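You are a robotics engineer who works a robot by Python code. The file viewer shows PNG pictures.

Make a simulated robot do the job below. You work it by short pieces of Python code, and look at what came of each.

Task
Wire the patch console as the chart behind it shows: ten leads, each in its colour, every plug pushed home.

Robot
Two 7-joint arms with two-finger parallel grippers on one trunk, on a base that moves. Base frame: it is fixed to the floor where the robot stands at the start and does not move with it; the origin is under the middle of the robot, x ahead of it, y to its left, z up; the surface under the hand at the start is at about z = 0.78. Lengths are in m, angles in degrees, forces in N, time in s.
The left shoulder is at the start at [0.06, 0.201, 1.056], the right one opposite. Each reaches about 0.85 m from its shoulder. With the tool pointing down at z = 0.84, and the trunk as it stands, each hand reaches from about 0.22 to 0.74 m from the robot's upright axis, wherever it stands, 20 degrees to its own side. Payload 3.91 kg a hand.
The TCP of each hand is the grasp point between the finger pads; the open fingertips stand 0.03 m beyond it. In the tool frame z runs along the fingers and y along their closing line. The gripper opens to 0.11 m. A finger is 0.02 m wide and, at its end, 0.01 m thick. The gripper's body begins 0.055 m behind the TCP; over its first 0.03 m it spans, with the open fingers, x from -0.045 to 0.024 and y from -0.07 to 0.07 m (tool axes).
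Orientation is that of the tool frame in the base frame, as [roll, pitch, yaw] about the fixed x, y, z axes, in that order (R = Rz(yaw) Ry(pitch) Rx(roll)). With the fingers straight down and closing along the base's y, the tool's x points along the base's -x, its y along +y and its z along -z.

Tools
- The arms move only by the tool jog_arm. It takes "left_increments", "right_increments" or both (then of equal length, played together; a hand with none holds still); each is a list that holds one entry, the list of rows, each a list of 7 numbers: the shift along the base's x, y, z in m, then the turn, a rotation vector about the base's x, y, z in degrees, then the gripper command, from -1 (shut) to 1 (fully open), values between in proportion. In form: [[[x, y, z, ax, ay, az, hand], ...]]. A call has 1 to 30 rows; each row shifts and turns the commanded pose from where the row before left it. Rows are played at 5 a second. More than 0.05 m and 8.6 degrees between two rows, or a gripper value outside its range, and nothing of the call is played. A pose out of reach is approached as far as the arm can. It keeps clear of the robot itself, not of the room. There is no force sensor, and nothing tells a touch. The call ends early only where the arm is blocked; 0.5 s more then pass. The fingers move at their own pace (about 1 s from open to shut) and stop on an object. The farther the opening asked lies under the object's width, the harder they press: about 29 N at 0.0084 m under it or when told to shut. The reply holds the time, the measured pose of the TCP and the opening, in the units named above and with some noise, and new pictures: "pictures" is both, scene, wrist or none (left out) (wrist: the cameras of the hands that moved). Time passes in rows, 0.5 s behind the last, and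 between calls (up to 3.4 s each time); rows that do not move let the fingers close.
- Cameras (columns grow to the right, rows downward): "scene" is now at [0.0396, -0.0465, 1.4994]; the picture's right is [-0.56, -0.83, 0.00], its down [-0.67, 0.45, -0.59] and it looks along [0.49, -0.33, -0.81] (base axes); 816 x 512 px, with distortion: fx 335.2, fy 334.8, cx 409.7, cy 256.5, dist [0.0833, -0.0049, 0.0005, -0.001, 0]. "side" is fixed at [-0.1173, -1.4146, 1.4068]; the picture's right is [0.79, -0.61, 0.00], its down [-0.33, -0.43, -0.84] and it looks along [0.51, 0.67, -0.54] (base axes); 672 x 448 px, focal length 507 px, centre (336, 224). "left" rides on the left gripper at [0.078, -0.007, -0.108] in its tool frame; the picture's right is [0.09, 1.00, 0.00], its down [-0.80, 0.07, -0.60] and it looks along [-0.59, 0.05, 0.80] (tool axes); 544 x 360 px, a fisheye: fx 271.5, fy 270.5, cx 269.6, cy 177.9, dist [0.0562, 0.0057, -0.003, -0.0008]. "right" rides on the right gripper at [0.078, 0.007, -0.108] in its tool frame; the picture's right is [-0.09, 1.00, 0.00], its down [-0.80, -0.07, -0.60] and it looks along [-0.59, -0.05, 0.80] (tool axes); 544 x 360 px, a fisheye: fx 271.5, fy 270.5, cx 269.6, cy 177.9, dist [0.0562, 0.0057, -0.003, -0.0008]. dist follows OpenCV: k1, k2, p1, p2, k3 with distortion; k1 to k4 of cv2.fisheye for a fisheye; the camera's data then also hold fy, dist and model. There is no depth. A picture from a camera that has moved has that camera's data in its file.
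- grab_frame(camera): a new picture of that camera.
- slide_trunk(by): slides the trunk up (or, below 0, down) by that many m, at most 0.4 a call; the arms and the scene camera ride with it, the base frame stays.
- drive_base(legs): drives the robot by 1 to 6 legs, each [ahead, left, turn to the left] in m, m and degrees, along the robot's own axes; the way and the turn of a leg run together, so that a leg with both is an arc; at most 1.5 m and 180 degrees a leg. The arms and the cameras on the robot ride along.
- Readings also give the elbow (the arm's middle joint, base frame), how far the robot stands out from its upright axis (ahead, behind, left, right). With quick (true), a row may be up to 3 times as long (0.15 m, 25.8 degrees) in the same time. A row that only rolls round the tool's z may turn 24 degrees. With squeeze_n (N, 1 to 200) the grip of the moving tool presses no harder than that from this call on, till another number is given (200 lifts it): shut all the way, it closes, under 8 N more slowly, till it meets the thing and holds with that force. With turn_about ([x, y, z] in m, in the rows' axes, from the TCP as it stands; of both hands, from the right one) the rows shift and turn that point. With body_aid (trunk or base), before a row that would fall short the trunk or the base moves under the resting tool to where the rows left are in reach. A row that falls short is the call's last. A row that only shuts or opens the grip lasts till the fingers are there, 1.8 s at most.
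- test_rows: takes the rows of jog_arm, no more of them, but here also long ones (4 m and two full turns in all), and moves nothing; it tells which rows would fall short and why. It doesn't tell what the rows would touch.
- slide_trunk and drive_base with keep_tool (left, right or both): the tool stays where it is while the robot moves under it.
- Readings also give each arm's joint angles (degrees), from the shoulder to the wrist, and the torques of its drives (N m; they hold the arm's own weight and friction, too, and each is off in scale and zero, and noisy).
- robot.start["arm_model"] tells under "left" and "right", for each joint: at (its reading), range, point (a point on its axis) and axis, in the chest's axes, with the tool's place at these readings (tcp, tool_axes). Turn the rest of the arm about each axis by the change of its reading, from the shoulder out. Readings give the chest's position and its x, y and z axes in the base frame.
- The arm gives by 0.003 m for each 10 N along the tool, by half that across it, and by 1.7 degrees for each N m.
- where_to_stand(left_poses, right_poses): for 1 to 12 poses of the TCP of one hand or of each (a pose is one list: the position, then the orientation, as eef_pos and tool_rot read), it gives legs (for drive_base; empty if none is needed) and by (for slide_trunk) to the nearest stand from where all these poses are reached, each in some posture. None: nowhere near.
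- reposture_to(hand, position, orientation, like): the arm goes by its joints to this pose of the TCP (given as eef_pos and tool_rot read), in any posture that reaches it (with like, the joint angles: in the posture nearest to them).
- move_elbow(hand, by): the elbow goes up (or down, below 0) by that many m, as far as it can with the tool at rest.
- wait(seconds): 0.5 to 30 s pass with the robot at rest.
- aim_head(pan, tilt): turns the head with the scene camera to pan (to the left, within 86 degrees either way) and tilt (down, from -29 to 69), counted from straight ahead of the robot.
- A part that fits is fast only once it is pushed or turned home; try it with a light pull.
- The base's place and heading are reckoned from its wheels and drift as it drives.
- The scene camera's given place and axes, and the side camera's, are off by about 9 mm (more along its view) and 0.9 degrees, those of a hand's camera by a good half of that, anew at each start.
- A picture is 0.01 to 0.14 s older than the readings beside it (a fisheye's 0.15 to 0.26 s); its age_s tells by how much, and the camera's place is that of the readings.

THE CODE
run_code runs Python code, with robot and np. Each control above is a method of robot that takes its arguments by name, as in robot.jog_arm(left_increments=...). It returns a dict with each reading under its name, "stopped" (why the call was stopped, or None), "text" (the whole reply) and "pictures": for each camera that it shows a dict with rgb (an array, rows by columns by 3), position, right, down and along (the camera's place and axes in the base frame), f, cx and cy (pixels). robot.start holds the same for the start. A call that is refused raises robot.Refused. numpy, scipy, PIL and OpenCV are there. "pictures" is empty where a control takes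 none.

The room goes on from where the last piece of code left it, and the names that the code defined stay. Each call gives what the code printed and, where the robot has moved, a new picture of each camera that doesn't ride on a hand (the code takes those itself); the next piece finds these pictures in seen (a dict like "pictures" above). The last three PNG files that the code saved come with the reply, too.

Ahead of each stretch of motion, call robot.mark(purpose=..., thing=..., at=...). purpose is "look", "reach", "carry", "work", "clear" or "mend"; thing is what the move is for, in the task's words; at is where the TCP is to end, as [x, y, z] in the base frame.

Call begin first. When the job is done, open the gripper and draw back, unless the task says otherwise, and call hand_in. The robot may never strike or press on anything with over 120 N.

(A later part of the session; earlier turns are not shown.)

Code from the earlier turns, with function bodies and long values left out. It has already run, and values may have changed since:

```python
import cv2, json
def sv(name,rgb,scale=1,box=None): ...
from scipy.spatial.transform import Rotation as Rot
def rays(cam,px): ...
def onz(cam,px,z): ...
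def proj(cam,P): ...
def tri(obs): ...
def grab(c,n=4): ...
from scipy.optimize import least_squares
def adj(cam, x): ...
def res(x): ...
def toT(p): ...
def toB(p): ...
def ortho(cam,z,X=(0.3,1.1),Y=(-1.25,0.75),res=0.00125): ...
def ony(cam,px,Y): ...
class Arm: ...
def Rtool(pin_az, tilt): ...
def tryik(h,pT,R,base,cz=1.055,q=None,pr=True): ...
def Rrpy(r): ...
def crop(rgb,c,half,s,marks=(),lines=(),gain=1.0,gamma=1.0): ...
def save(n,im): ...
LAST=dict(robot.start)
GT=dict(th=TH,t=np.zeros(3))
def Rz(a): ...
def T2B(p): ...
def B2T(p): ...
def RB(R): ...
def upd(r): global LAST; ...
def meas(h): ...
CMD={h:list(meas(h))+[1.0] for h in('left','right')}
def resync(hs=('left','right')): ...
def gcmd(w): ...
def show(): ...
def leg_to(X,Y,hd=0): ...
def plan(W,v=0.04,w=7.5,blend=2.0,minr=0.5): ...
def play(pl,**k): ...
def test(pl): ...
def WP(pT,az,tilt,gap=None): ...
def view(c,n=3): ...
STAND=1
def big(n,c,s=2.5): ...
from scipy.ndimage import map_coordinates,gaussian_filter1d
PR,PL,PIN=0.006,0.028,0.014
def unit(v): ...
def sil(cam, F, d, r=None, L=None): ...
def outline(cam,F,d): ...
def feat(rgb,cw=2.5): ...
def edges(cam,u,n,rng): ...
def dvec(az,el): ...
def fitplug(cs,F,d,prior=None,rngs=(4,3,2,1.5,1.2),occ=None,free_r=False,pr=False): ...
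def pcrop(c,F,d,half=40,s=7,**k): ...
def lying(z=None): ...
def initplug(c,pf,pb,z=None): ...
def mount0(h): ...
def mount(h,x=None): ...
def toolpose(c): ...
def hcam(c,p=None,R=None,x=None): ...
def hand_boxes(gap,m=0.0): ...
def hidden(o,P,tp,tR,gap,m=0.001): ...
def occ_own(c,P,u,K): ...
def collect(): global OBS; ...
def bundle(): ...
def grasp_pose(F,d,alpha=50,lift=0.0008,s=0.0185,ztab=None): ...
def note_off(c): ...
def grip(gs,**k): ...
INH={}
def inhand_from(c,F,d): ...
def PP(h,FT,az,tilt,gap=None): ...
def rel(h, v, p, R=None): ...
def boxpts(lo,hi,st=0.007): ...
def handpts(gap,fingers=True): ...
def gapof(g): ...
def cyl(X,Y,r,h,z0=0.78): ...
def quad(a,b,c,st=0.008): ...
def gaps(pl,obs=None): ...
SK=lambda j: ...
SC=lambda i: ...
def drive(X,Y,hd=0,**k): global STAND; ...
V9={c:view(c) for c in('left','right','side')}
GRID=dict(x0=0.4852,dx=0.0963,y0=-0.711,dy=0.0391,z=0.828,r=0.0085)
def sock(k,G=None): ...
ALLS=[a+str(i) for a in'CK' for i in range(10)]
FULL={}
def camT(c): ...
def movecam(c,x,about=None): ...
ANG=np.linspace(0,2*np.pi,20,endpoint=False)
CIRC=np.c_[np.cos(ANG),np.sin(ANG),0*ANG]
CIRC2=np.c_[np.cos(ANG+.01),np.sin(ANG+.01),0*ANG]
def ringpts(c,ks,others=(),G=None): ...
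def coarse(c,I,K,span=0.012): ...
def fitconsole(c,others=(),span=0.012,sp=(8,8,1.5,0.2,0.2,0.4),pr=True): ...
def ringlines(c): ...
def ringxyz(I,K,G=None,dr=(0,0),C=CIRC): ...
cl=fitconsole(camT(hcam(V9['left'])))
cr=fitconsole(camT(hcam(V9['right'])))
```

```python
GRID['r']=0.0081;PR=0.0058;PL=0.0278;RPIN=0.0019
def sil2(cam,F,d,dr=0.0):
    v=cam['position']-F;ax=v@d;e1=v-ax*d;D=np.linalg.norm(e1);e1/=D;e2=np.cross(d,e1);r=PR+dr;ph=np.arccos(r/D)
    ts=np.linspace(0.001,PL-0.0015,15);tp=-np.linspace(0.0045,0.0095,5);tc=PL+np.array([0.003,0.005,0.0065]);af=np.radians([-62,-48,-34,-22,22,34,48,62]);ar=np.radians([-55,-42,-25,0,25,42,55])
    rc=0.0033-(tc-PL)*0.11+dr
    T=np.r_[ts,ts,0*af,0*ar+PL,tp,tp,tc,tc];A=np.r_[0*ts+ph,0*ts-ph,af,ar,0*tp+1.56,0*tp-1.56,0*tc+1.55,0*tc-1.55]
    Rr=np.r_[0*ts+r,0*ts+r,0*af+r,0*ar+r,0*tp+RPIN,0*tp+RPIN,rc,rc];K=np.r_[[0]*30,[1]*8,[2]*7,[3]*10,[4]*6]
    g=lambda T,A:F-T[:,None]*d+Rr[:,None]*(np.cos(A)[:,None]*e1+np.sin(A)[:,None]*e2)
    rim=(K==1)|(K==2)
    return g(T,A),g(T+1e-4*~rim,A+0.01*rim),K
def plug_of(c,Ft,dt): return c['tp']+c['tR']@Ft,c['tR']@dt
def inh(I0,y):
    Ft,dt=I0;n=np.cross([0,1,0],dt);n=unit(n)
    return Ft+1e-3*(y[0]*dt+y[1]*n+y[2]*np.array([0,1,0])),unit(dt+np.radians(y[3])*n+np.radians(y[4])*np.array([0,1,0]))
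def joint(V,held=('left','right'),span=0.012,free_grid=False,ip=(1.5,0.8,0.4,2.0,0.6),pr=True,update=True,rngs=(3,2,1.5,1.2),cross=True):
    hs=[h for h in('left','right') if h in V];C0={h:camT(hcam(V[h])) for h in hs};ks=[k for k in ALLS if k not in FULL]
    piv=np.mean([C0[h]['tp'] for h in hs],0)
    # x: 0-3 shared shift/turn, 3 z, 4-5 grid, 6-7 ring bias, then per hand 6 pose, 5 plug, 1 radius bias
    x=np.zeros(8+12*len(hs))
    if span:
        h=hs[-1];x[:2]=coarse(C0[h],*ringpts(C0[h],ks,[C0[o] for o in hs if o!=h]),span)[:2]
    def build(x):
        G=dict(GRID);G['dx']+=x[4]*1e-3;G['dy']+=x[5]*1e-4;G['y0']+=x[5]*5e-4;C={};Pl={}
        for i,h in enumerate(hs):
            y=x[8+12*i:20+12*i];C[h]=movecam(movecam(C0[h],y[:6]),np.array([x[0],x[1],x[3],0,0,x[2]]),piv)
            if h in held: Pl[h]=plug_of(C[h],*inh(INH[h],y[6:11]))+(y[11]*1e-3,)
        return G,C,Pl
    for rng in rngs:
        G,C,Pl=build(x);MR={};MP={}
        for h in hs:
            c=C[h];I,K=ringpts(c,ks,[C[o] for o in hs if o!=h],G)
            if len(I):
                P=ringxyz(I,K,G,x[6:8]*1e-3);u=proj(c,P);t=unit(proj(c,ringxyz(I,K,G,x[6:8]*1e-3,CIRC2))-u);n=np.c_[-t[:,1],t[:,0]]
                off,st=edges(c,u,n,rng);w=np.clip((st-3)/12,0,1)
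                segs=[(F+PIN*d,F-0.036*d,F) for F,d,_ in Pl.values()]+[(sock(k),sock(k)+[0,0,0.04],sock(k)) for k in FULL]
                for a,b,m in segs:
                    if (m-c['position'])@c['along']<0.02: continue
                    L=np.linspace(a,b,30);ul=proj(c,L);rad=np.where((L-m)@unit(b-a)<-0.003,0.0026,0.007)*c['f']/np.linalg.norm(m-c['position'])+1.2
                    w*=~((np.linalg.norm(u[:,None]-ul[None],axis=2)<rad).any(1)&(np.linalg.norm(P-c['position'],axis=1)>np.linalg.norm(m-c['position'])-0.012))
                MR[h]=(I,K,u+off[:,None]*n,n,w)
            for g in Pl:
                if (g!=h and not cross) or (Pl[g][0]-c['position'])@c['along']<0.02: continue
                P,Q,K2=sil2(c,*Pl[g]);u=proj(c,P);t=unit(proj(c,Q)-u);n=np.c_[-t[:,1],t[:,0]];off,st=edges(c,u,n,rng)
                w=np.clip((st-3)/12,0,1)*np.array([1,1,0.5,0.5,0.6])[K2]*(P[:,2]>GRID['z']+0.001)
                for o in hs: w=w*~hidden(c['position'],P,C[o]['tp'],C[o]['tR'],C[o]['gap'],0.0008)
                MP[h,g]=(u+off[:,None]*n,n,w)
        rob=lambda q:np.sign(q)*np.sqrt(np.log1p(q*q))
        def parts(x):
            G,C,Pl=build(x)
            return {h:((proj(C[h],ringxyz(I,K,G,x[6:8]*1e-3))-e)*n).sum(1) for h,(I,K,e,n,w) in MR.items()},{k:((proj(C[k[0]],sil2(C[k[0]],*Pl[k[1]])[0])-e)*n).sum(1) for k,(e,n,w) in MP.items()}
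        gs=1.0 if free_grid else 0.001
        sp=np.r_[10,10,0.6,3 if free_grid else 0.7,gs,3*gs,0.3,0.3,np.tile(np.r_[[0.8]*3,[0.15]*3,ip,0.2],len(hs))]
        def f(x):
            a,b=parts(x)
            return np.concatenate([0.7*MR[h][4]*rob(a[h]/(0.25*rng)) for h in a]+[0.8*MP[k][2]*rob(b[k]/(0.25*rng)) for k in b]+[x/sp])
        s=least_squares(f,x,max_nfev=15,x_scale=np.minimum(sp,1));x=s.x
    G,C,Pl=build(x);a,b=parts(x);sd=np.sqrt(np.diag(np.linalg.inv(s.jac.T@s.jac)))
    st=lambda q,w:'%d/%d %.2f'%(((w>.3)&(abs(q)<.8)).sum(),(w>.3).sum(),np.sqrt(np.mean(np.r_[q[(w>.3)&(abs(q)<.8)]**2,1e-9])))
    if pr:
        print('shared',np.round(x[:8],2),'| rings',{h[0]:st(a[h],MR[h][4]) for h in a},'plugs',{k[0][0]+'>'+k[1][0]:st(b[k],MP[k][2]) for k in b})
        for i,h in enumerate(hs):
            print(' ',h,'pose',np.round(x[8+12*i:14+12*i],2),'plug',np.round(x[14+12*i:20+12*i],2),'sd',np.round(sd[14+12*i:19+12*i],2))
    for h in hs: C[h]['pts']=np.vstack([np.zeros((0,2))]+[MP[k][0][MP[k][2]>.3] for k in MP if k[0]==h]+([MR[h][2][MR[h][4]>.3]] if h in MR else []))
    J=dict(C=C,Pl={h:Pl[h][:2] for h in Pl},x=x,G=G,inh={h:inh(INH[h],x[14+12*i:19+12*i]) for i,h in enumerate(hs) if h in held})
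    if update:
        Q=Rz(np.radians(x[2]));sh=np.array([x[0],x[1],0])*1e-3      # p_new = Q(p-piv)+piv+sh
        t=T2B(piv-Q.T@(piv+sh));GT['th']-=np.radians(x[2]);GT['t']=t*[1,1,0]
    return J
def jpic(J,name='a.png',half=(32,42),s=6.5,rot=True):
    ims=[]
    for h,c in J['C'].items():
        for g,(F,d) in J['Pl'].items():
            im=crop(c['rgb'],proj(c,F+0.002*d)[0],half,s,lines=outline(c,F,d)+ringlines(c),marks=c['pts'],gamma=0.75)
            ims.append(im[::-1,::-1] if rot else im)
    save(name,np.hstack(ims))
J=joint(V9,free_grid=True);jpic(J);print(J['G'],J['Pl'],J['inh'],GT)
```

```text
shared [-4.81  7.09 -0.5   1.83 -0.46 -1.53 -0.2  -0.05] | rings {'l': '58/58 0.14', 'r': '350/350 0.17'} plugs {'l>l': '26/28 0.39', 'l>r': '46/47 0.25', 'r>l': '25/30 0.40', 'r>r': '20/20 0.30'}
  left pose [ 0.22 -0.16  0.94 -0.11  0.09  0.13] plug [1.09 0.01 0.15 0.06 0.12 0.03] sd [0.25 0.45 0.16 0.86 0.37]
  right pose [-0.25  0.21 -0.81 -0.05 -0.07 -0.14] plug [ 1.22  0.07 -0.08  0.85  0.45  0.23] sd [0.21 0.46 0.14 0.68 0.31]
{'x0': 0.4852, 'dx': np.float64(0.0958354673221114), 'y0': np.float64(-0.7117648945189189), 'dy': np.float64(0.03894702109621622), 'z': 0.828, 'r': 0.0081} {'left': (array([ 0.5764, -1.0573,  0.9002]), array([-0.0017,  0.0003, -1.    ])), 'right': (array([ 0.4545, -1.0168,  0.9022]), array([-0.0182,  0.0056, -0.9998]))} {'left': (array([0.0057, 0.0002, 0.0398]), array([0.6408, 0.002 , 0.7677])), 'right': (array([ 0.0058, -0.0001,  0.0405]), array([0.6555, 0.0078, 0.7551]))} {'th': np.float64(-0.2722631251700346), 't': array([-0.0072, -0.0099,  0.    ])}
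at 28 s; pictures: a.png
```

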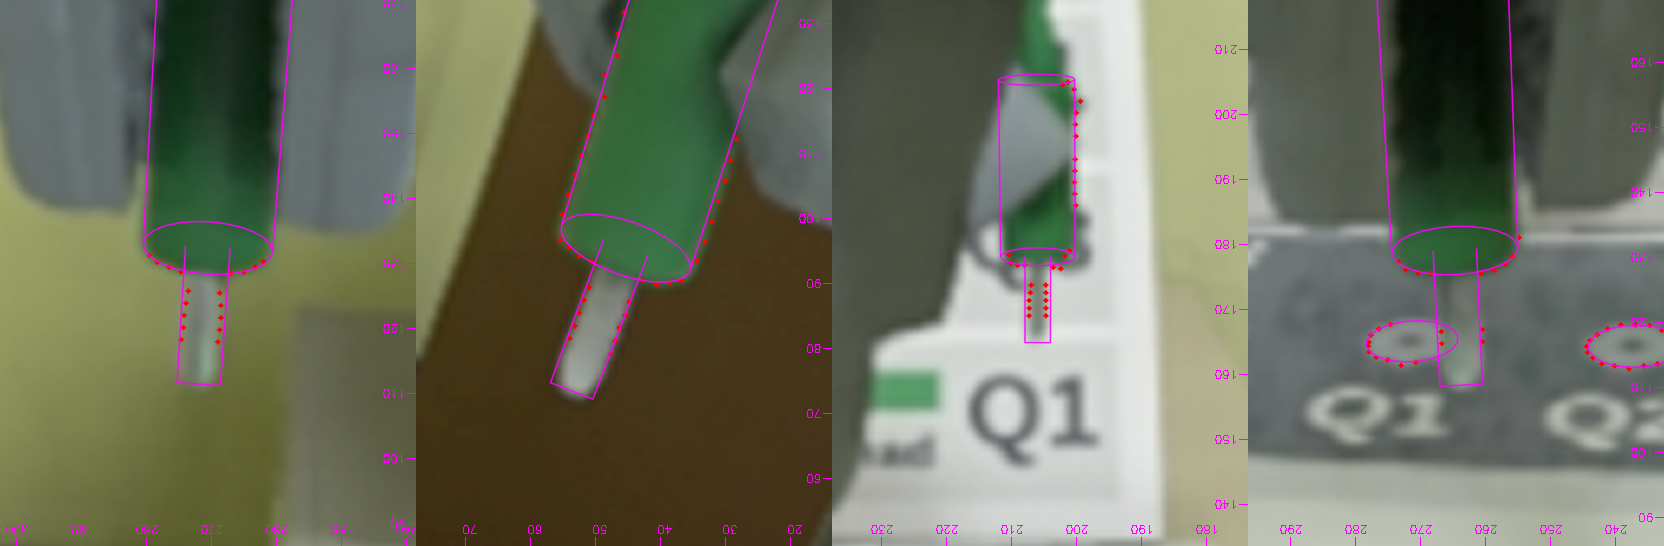

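```python
GRID.update(dx=0.0959,dy=0.03897,z=0.8262,y0=-0.7117);ZFIX=0.0018
for h in INH: INH[h]=J['inh'][h]
def tip(J,h): F,d=J['Pl'][h];return F+PIN*d
def aim(J,h,k,above,dxy=(0,0),straighten=True,dz=0.0):
    # command that puts the pin's tip 'above' over socket k, the plug upright
    F,d=J['Pl'][h];c=J['C'][h];t=F+PIN*d;ax=np.cross(d,[0,0,-1.]);Q=Rot.from_rotvec(ax).as_matrix() if straighten else np.eye(3)
    goal=sock(k)+[dxy[0],dxy[1],above+dz];dp=goal+Q@(c['tp']-t)-c['tp'];B=Rz(GT['th'])
    return CMD[h][0]+B@dp,B@Q@B.T@CMD[h][1],None
def report(J,T):
    for h,k in T.items():
        if h in J['Pl']: print(h,k,'tip-socket mm',np.round((tip(J,h)-sock(k))*1000,2),'lean deg',np.round(np.degrees(J['Pl'][h][1][:2]),1))
TG={'left':'K9','right':'C8'}
pl=plan({h:[aim(J,h,TG[h],0.004,dz=ZFIX)] for h in TG},v=0.015,blend=3);gaps(pl);r=play(pl);show()
V={c:view(c) for c in('left','right')};J=joint(V,span=0.004);jpic(J);report(J,TG)
big('b.png',V['left']);big('c.png',V['right'])
```

```text
{'hands': (0.0459, 7), 'l:console': (0.0232, 7), 'r:console': (0.0214, 7)}
left T [ 0.5817 -1.0407  0.879 ] dev mm [-3.6 -0.1  0.1] deg [ 0.32  0.17 -0.06] gap 0.0104 q [-6.3, 54.9, 24.0, 63.2, -0.9, 57.8, -70.5]
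right T [ 0.4641 -1.0279  0.8777] dev mm [-4.9 -1.4  0.7] deg [ 0.37  0.23 -0.03] gap 0.0108 q [-21.2, 20.1, 7.8, 121.5, -81.3, 25.8, 78.1]
t 29.6 base T [-0.0029 -0.9673] -0.5 chest z 0.9146
shared [-1.28 -0.27  0.    0.93  0.   -0.   -0.13  0.02] | rings {'l': '95/95 0.14', 'r': '253/254 0.19'} plugs {'l>l': '18/20 0.29', 'l>r': '38/41 0.21', 'r>l': '34/35 0.28', 'r>r': '24/25 0.31'}
  left pose [-0.15 -0.4   0.48 -0.23 -0.04  0.22] plug [-0.16 -0.05  0.07 -0.37  0.11  0.14] sd [0.16 0.22 0.18 0.54 0.38]
  right pose [ 0.14  0.4   0.73 -0.12 -0.13 -0.19] plug [ 0.11  0.11 -0.05  1.19  0.21 -0.  ] sd [0.11 0.23 0.1  0.58 0.32]
left K9 tip-socket mm [-0.44  0.53  5.82] lean deg [ 0.2 -0.5]
right C8 tip-socket mm [-1.81  0.26  4.85] lean deg [-1.3  0. ]
at 30 s; pictures: scene, side, a.png, b.png, c.png
```

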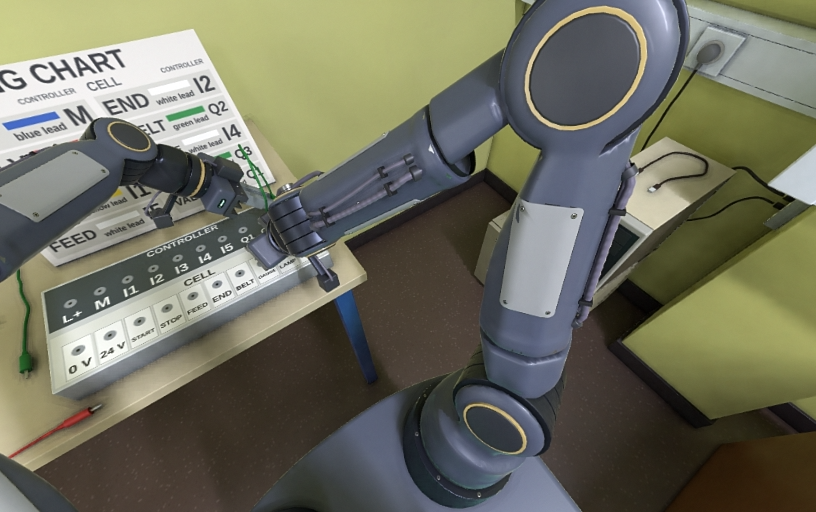

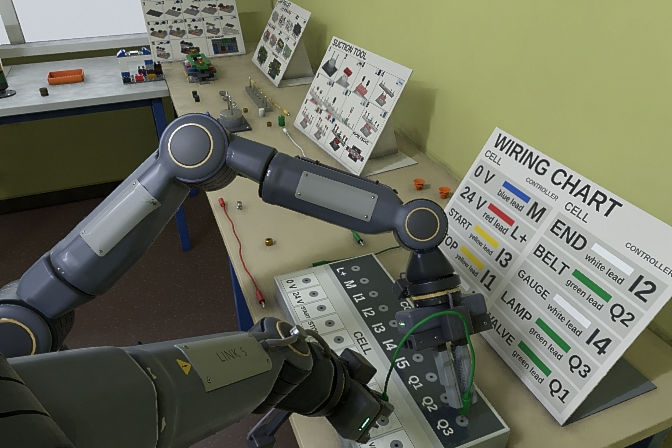

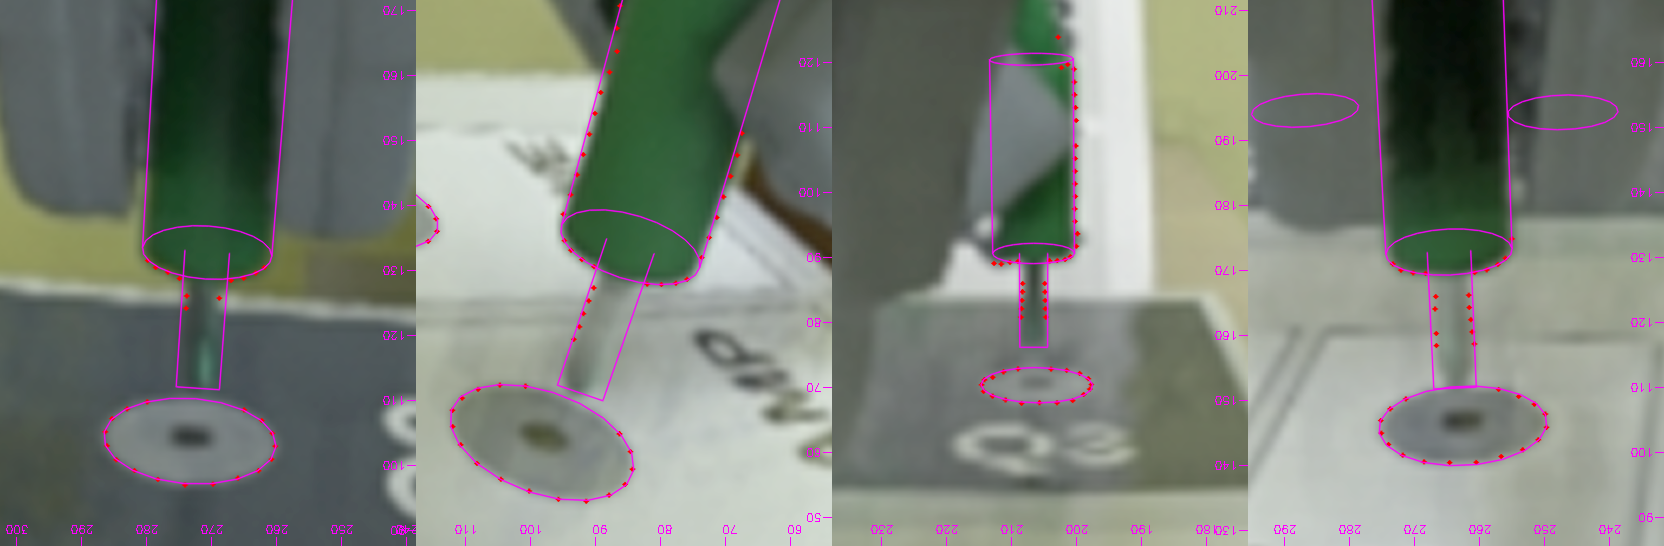

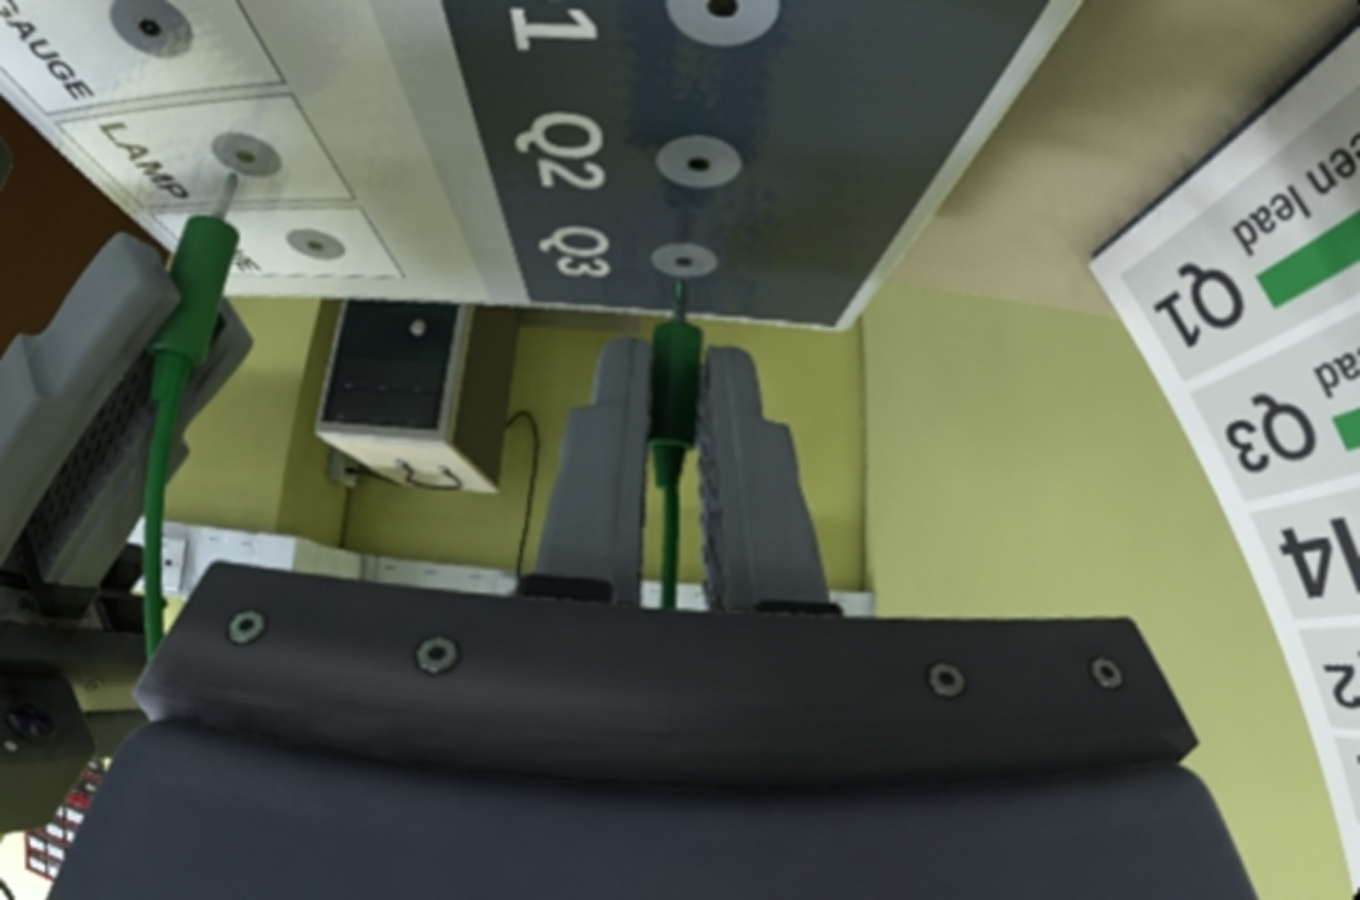

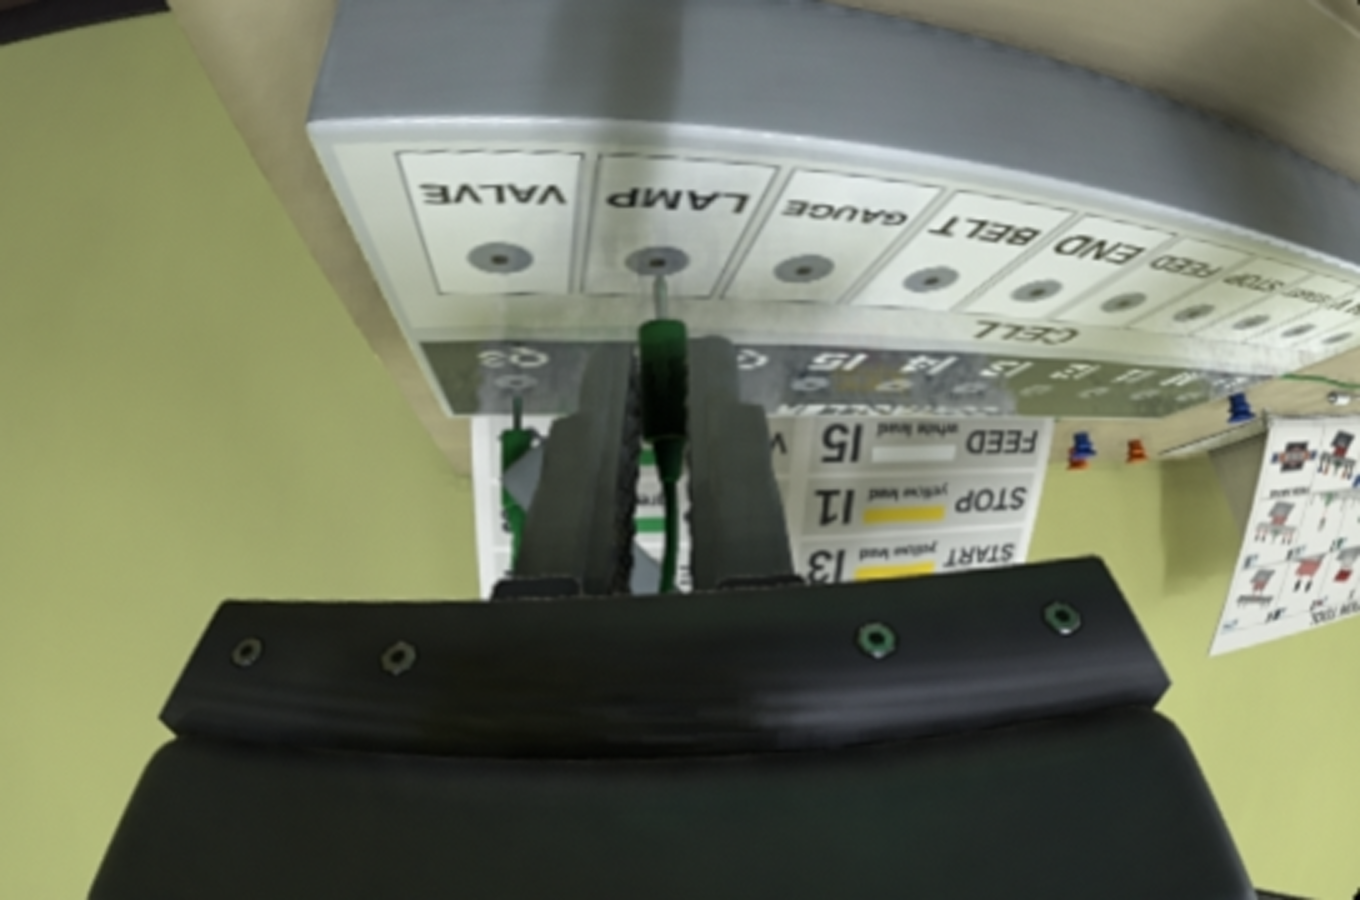

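```python
robot.mark(purpose='work',thing='push the green plugs home in LAMP and Q3',at=[float(a) for a in aim(J,'right','C8',-0.014)[0]])
pl=plan({h:[aim(J,h,TG[h],0.001,straighten=False)] for h in TG},v=0.003,blend=1);r=play(pl);show()
TQ0={h:np.array(LAST[h+'_joint torques']) for h in TG};print(TQ0)
V={c:view(c) for c in('left','right')};J=joint(V,span=0);jpic(J);report(J,TG)
```

```text
left T [ 0.58   -1.0405  0.8746] dev mm [-4.5  0.9  0.5] deg [ 0.32  0.17 -0.06] gap 0.0104 q [-6.2, 55.3, 24.0, 63.3, -0.9, 57.3, -70.7]
right T [ 0.464  -1.0277  0.8746] dev mm [-5.5 -0.6  1.5] deg [0.42 0.04 0.07] gap 0.0108 q [-21.2, 20.8, 7.4, 121.6, -83.0, 25.4, 79.7]
t 30.4 base T [-0.0042 -0.9676] -0.5 chest z 0.9146
{'left': array([ -6.64, -18.91,   4.73,  -5.33,   0.38,  -0.38,   0.08]), 'right': array([-2.06, -9.89,  3.12, -5.43, -0.27, -0.11, -0.06])}
shared [ 1.66 -0.13  0.03  0.38  0.   -0.   -0.13  0.03] | rings {'l': '106/106 0.13', 'r': '245/246 0.19'} plugs {'l>l': '19/21 0.38', 'l>r': '40/40 0.27', 'r>l': '36/36 0.27', 'r>r': '19/26 0.32'}
  left pose [ 0.2  -0.09  0.14 -0.23  0.01  0.25] plug [-0.09 -0.08  0.07 -0.18  0.12  0.08] sd [0.15 0.21 0.2  0.51 0.41]
  right pose [-0.19  0.09  0.36 -0.07 -0.06 -0.25] plug [ 0.39 -0.11  0.29  1.02  0.17 -0.02] sd [0.12 0.23 0.11 0.58 0.32]
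left K9 tip-socket mm [0.75 0.43 0.55] lean deg [ 0.1 -0.3]
right C8 tip-socket mm [1.08 0.42 0.75] lean deg [-1.1  0.1]
at 30 s; pictures: scene, side, a.png
```

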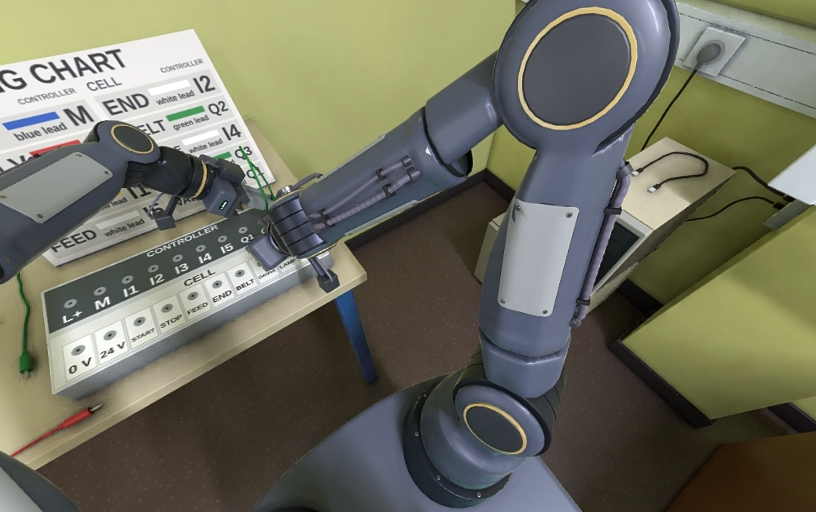

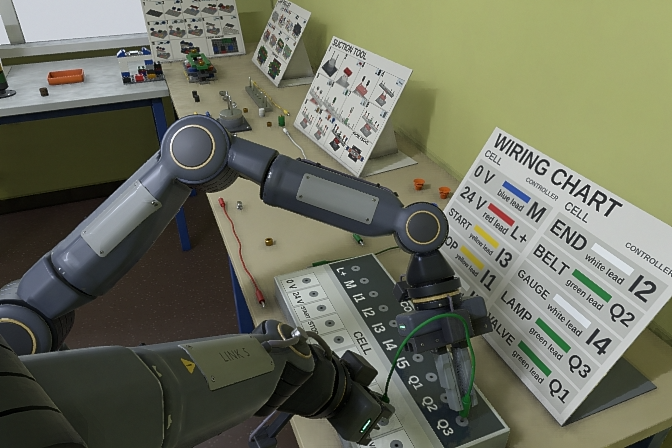

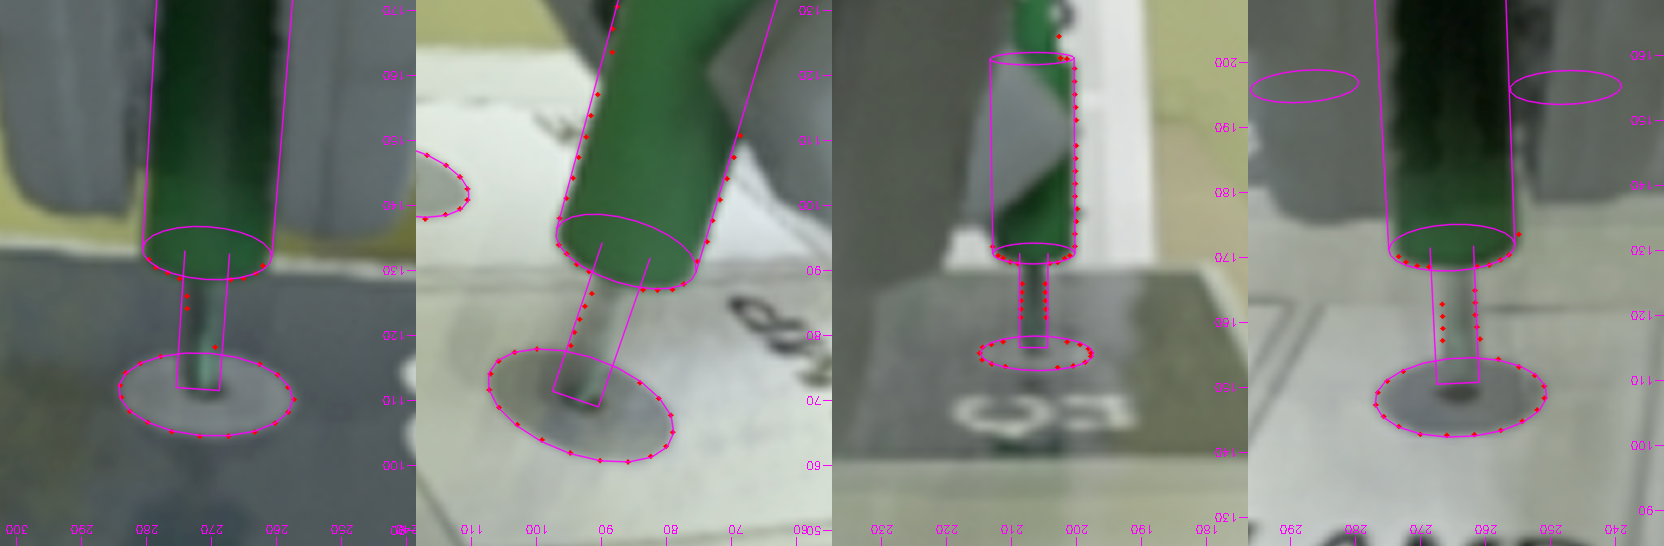

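```python
pl=plan({h:[aim(J,h,TG[h],0.0005,straighten=False),aim(J,h,TG[h],-0.005,straighten=False)] for h in TG},v=0.002,blend=1,minr=[1,1]);r=play(pl);show()
def dtq():
    for h in TG: print(h,'dtq',np.array(LAST[h+'_joint torques'])-TQ0[h])
dtq()
V={c:view(c) for c in('left','right')};J=joint(V,span=0);jpic(J);report(J,TG)
```

```text
left T [ 0.5813 -1.0421  0.8695] dev mm [-4.  -0.2  1. ] deg [-0.08  0.1  -0.  ] gap 0.0104 q [-5.9, 55.6, 24.1, 63.8, -0.9, 56.5, -71.1]
right T [ 0.4652 -1.0282  0.8705] dev mm [-4.9 -0.5  3.1] deg [ 0.66 -0.    0.27] gap 0.0108 q [-21.3, 21.2, 6.9, 122.1, -85.4, 24.8, 82.0]
t 31.7 base T [-0.0026 -0.968 ] -0.46 chest z 0.9148
left dtq [ 1.41  2.22 -0.74  0.63 -0.31  0.46 -0.07]
right dtq [ 0.87  1.69 -1.6   0.99  0.    0.22  0.05]
shared [-0.4   0.31 -0.04  0.46  0.   -0.   -0.13  0.01] | rings {'l': '101/101 0.14', 'r': '214/214 0.18'} plugs {'l>l': '20/22 0.31', 'l>r': '36/37 0.30', 'r>l': '33/34 0.24', 'r>r': '21/23 0.38'}
  left pose [-0.21  0.06  0.92 -0.02 -0.06  0.3 ] plug [ 0.02 -0.23  0.03 -0.07  0.04  0.03] sd [0.14 0.21 0.18 0.55 0.4 ]
  right pose [ 0.21 -0.06 -0.33 -0.21 -0.01 -0.3 ] plug [-0.02  0.42 -0.02  0.59  0.24 -0.02] sd [0.12 0.25 0.12 0.65 0.35]
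left K9 tip-socket mm [-0.35 -0.45 -3.76] lean deg [ 0.2 -0.3]
right C8 tip-socket mm [-0.2   0.11 -3.69] lean deg [-0.6  0.3]
at 32 s; pictures: scene, side, a.png
```

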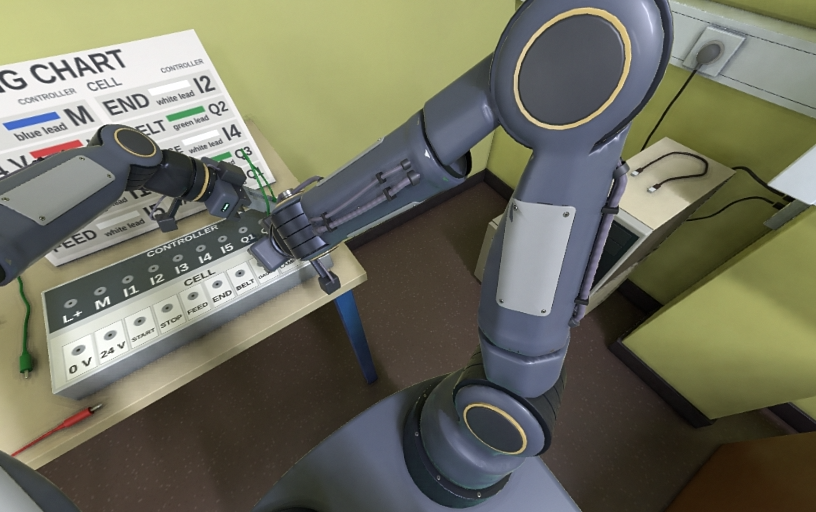

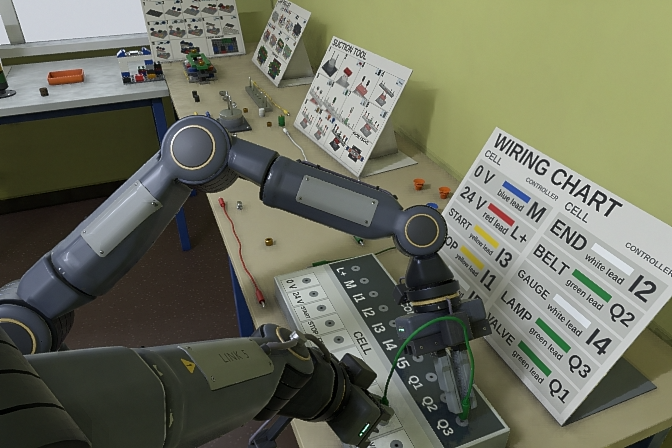

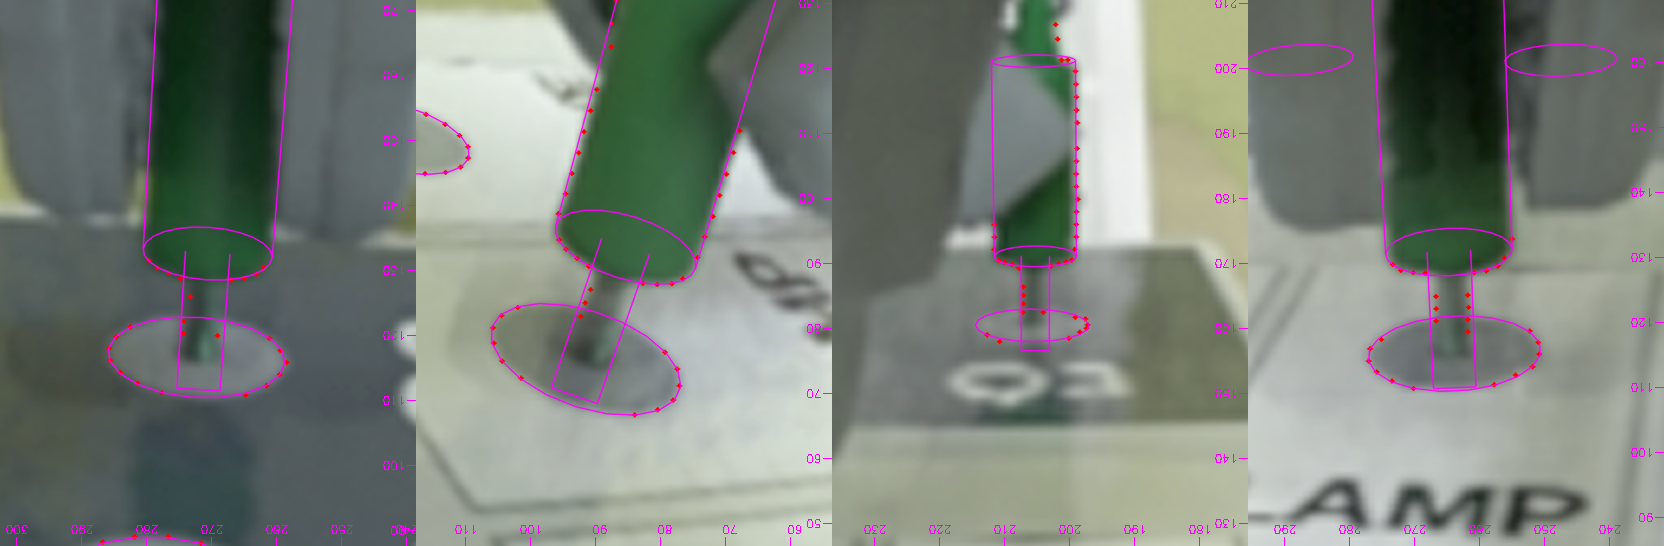

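```python
def shift(h,dT,gap=None,frm=None): return ((CMD[h][0] if frm is None else frm)+Rz(GT['th'])@np.array(dT,float),None,None if gap is None else gcmd(gap))
pl=plan({h:[shift(h,[0,0,-0.012])] for h in TG},v=0.003,blend=1);r=play(pl);show();dtq()
V={c:view(c) for c in('left','right')};J=joint(V,span=0);jpic(J);report(J,TG)
save('b.png',np.hstack([crop(J['C'][h]['rgb'],proj(J['C'][h],J['Pl'][g][0])[0],25,8,gamma=0.7)[::-1,::-1] for h in TG for g in TG]))
```

```text
left T [ 0.5803 -1.042   0.8617] dev mm [-4.6 -0.3  5.2] deg [-0.18  0.02  0.06] gap 0.0104 q [-5.4, 56.3, 24.2, 64.5, -0.9, 55.2, -71.7]
right T [ 0.4646 -1.0282  0.8598] dev mm [-5.2 -0.9  4.4] deg [ 0.66 -0.31  0.21] gap 0.0108 q [-21.5, 22.6, 5.9, 123.0, -91.4, 24.1, 87.9]
t 33.1 base T [-0.0029 -0.9673] -0.51 chest z 0.9151
left dtq [ 1.24  4.68 -2.    2.51 -0.72  0.59 -0.02]
right dtq [ 1.39  3.73 -2.81  2.84  0.45  0.41  0.04]
shared [-0.13  0.27 -0.01  0.19  0.   -0.   -0.12  0.01] | rings {'l': '87/87 0.15', 'r': '161/162 0.19'} plugs {'l>l': '8/9 0.38', 'l>r': '31/33 0.27', 'r>l': '21/21 0.16', 'r>r': '16/16 0.26'}
  left pose [ 0.2   0.16 -0.44 -0.24  0.01  0.21] plug [ 0.42 -0.04 -0.05  0.55  0.09 -0.05] sd [0.3  0.25 0.31 0.58 0.49]
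  right pose [-0.2  -0.15  0.69 -0.18 -0.04 -0.23] plug [ 0.08  0.26  0.02  0.92  0.08 -0.03] sd [0.15 0.3  0.15 0.69 0.37]
left K9 tip-socket mm [ -0.38  -0.13 -13.87] lean deg [ 0.3 -0. ]
right C8 tip-socket mm [ -0.11   0.16 -13.02] lean deg [-0.5  0.2]
at 33 s; pictures: scene, side, a.png, b.png
```

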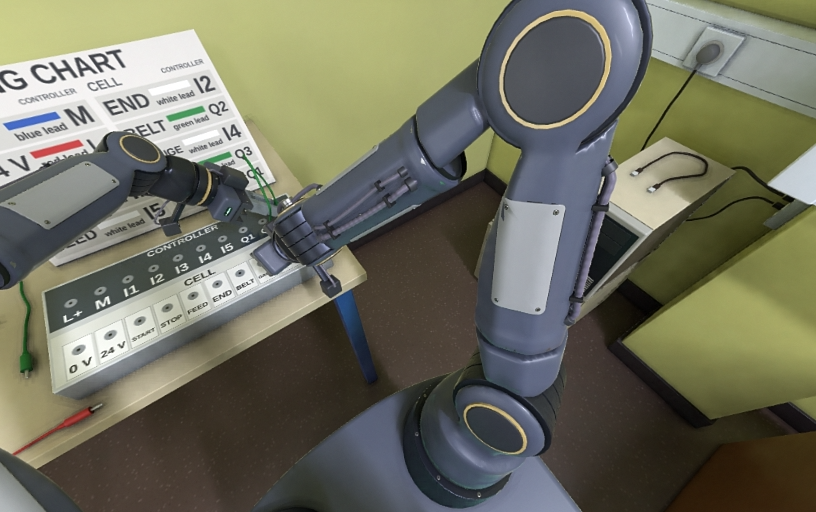

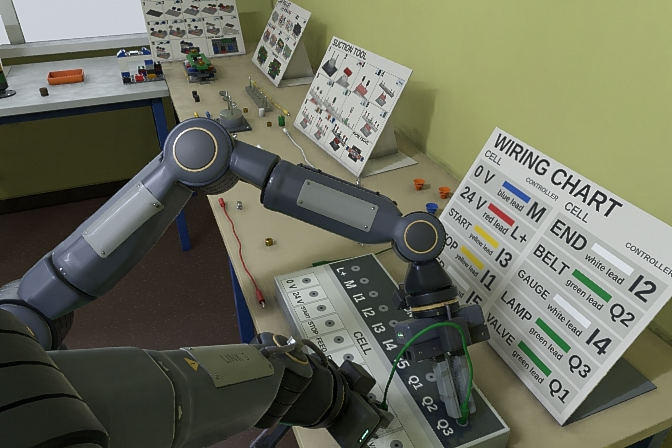

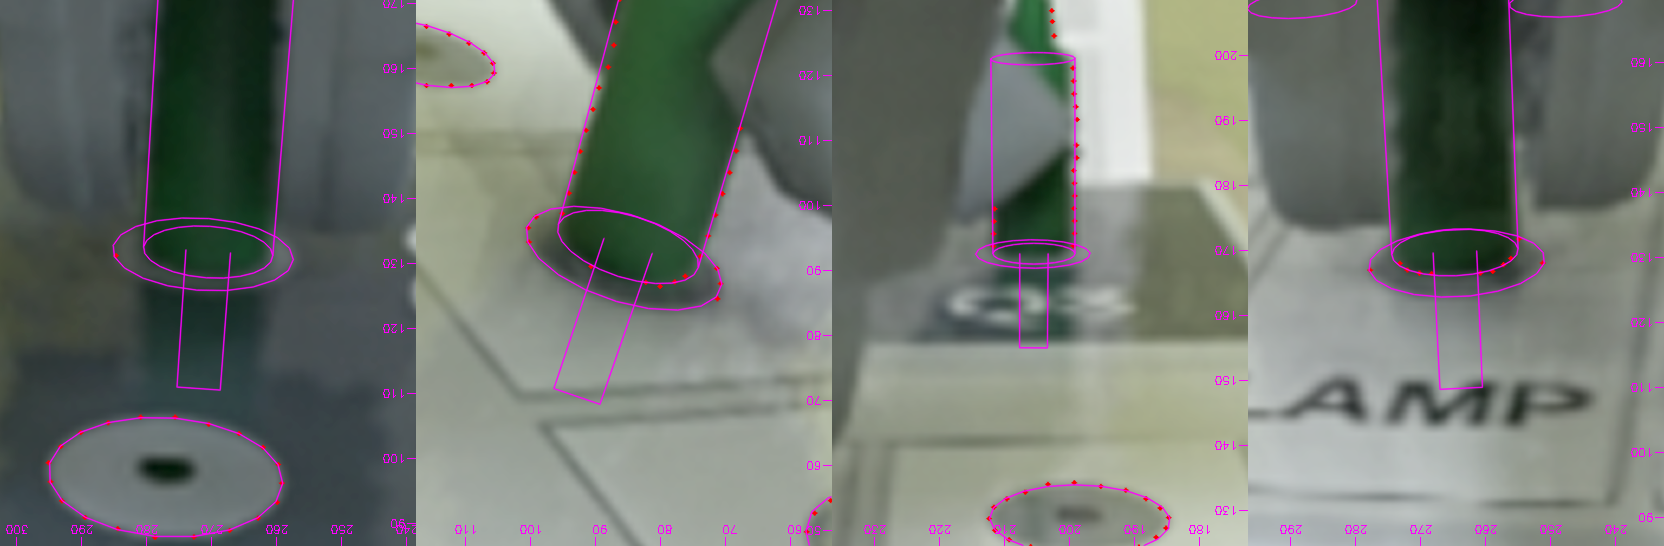

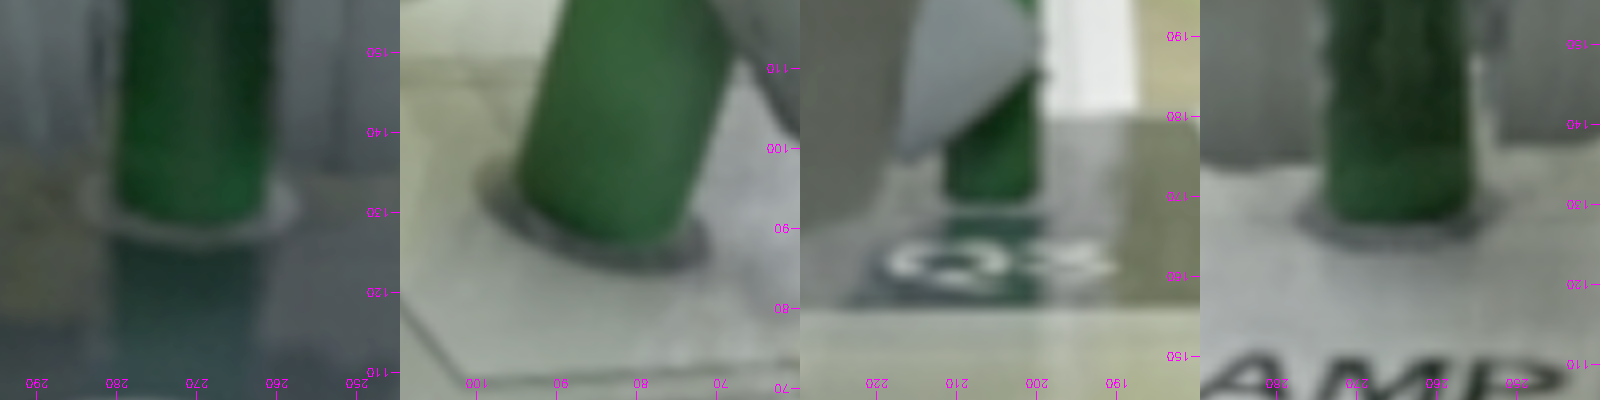

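```python
pl=plan({h:[shift(h,[0,0,-0.002])] for h in TG},v=0.002,blend=1);r=play(pl);show();dtq()
Vp=V;V={c:view(c) for c in('left','right')};J=joint(V,span=0);report(J,TG)
def seatpic(J,name='b.png',ks=None):
    save(name,np.hstack([crop(J['C'][h]['rgb'],proj(J['C'][h],sock(k)+[0,0,0.004])[0],22,9,gamma=0.7)[::-1,::-1] for h in J['C'] for k in (ks or TG.values())]))
seatpic(J)
```

```text
left T [ 0.5801 -1.0416  0.8616] dev mm [-4.8 -0.2  7.1] deg [-0.38 -0.05  0.13] gap 0.0104 q [-5.3, 56.3, 24.2, 64.5, -0.8, 55.1, -71.8]
right T [ 0.4642 -1.0279  0.8597] dev mm [-5.4 -0.9  6.3] deg [ 0.59 -0.64  0.08] gap 0.0108 q [-21.6, 22.7, 5.8, 123.1, -92.3, 24.2, 88.9]
t 33.8 base T [-0.003 -0.967] -0.51 chest z 0.9153
left dtq [ 1.78  6.64 -2.5   3.08 -0.92  0.73 -0.08]
right dtq [ 1.98  6.2  -3.7   4.27  0.66  0.26  0.06]
shared [ 0.76 -0.14  0.01 -0.12  0.   -0.   -0.1   0.  ] | rings {'l': '86/86 0.13', 'r': '159/159 0.18'} plugs {'l>l': '8/9 0.27', 'l>r': '27/28 0.29', 'r>l': '21/21 0.27', 'r>r': '6/7 0.29'}
  left pose [ 0.15  0.11 -0.19 -0.14  0.06  0.17] plug [-0.79 -0.21 -0.02  0.25  0.03 -0.02] sd [0.32 0.25 0.28 0.58 0.47]
  right pose [-0.14 -0.11  0.03 -0.16 -0.01 -0.18] plug [-0.21  0.18  0.03  0.83  0.11 -0.04] sd [0.39 0.4  0.25 0.74 0.43]
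left K9 tip-socket mm [ -0.37  -0.38 -13.07] lean deg [ 0.2 -0.4]
right C8 tip-socket mm [ -0.06   0.19 -13.68] lean deg [-0.2  0.2]
at 34 s; pictures: scene, side, b.png
```

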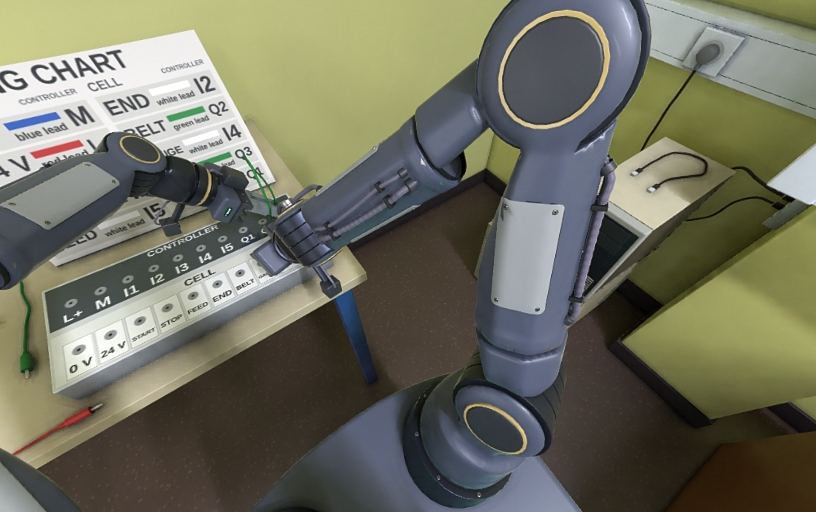

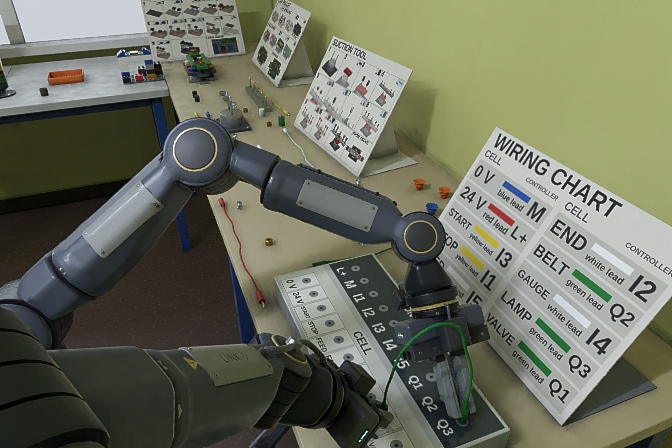

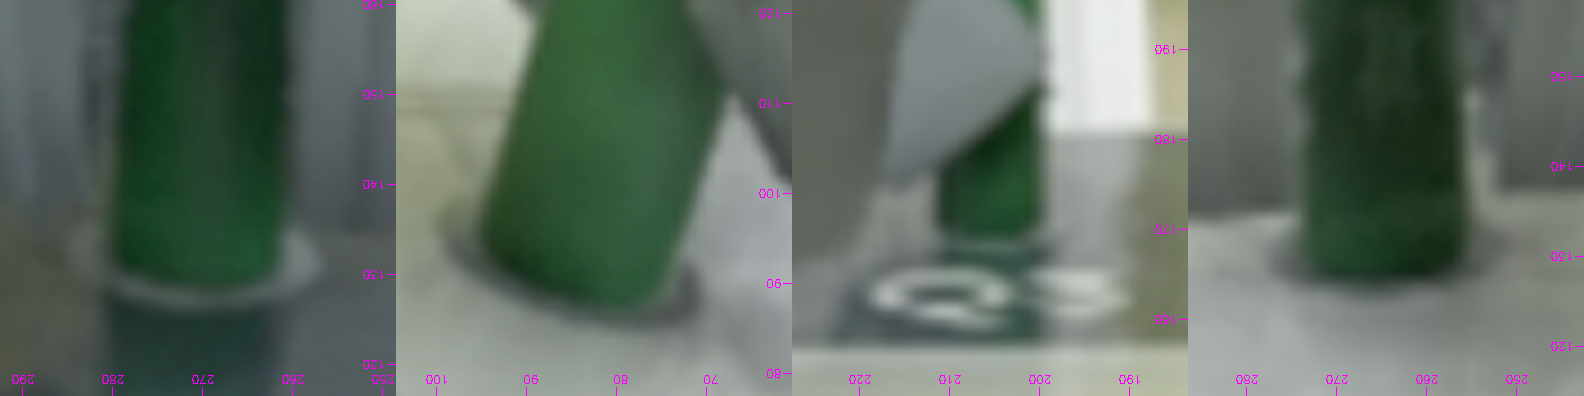

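```python
J1=J
pl=plan({h:[shift(h,[0,0,-0.0015])] for h in TG},v=0.002,blend=1);r=play(pl);show();dtq()
V={c:view(c) for c in('left','right')};J=joint(V,span=0);report(J,TG)
for h in TG: print(h,[np.round((plug_of(j['C'][h],*INH[h])[0]-sock(TG[h]))*1000,2) for j in (J1,J)])
seatpic(J)
```

```text
left T [ 0.5809 -1.0416  0.8615] dev mm [-4.7 -0.1  8.5] deg [-0.58  0.03 -0.04] gap 0.0104 q [-5.2, 56.5, 24.3, 64.4, -0.7, 55.2, -71.9]
right T [ 0.4649 -1.028   0.8597] dev mm [-5.5 -0.9  7.8] deg [ 0.66 -0.62  0.24] gap 0.0108 q [-21.5, 22.7, 5.8, 123.1, -92.8, 24.1, 89.3]
t 34.3 base T [-0.0023 -0.9672] -0.5 chest z 0.9153
left dtq [ 1.84  8.7  -3.77  3.33 -1.37  0.31 -0.12]
right dtq [ 1.93  7.4  -3.58  4.97  0.81  0.12  0.08]
shared [-0.36 -0.43  0.02  0.09  0.   -0.   -0.11  0.01] | rings {'l': '86/86 0.12', 'r': '139/140 0.19'} plugs {'l>l': '10/10 0.37', 'l>r': '27/30 0.29', 'r>l': '18/20 0.17', 'r>r': '6/7 0.22'}
  left pose [-0.08 -0.07 -0.29 -0.11 -0.05  0.24] plug [ 0.28 -0.05 -0.04  0.45  0.07 -0.  ] sd [0.32 0.28 0.29 0.62 0.48]
  right pose [ 0.08  0.07  0.41 -0.15 -0.02 -0.24] plug [-0.45  0.35  0.05  0.47  0.09  0.  ] sd [0.31 0.41 0.25 0.75 0.43]
left K9 tip-socket mm [ -0.39  -0.22 -14.15] lean deg [ 0.3 -0.3]
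right C8 tip-socket mm [ -0.03   0.16 -13.49] lean deg [0.1 0.4]
left [array([-0.4 , -0.08,  0.14]), array([-0.42, -0.08,  0.12])]
right [array([0.18, 0.15, 0.11]), array([0.29, 0.11, 0.06])]
at 34 s; pictures: scene, side, b.png
```

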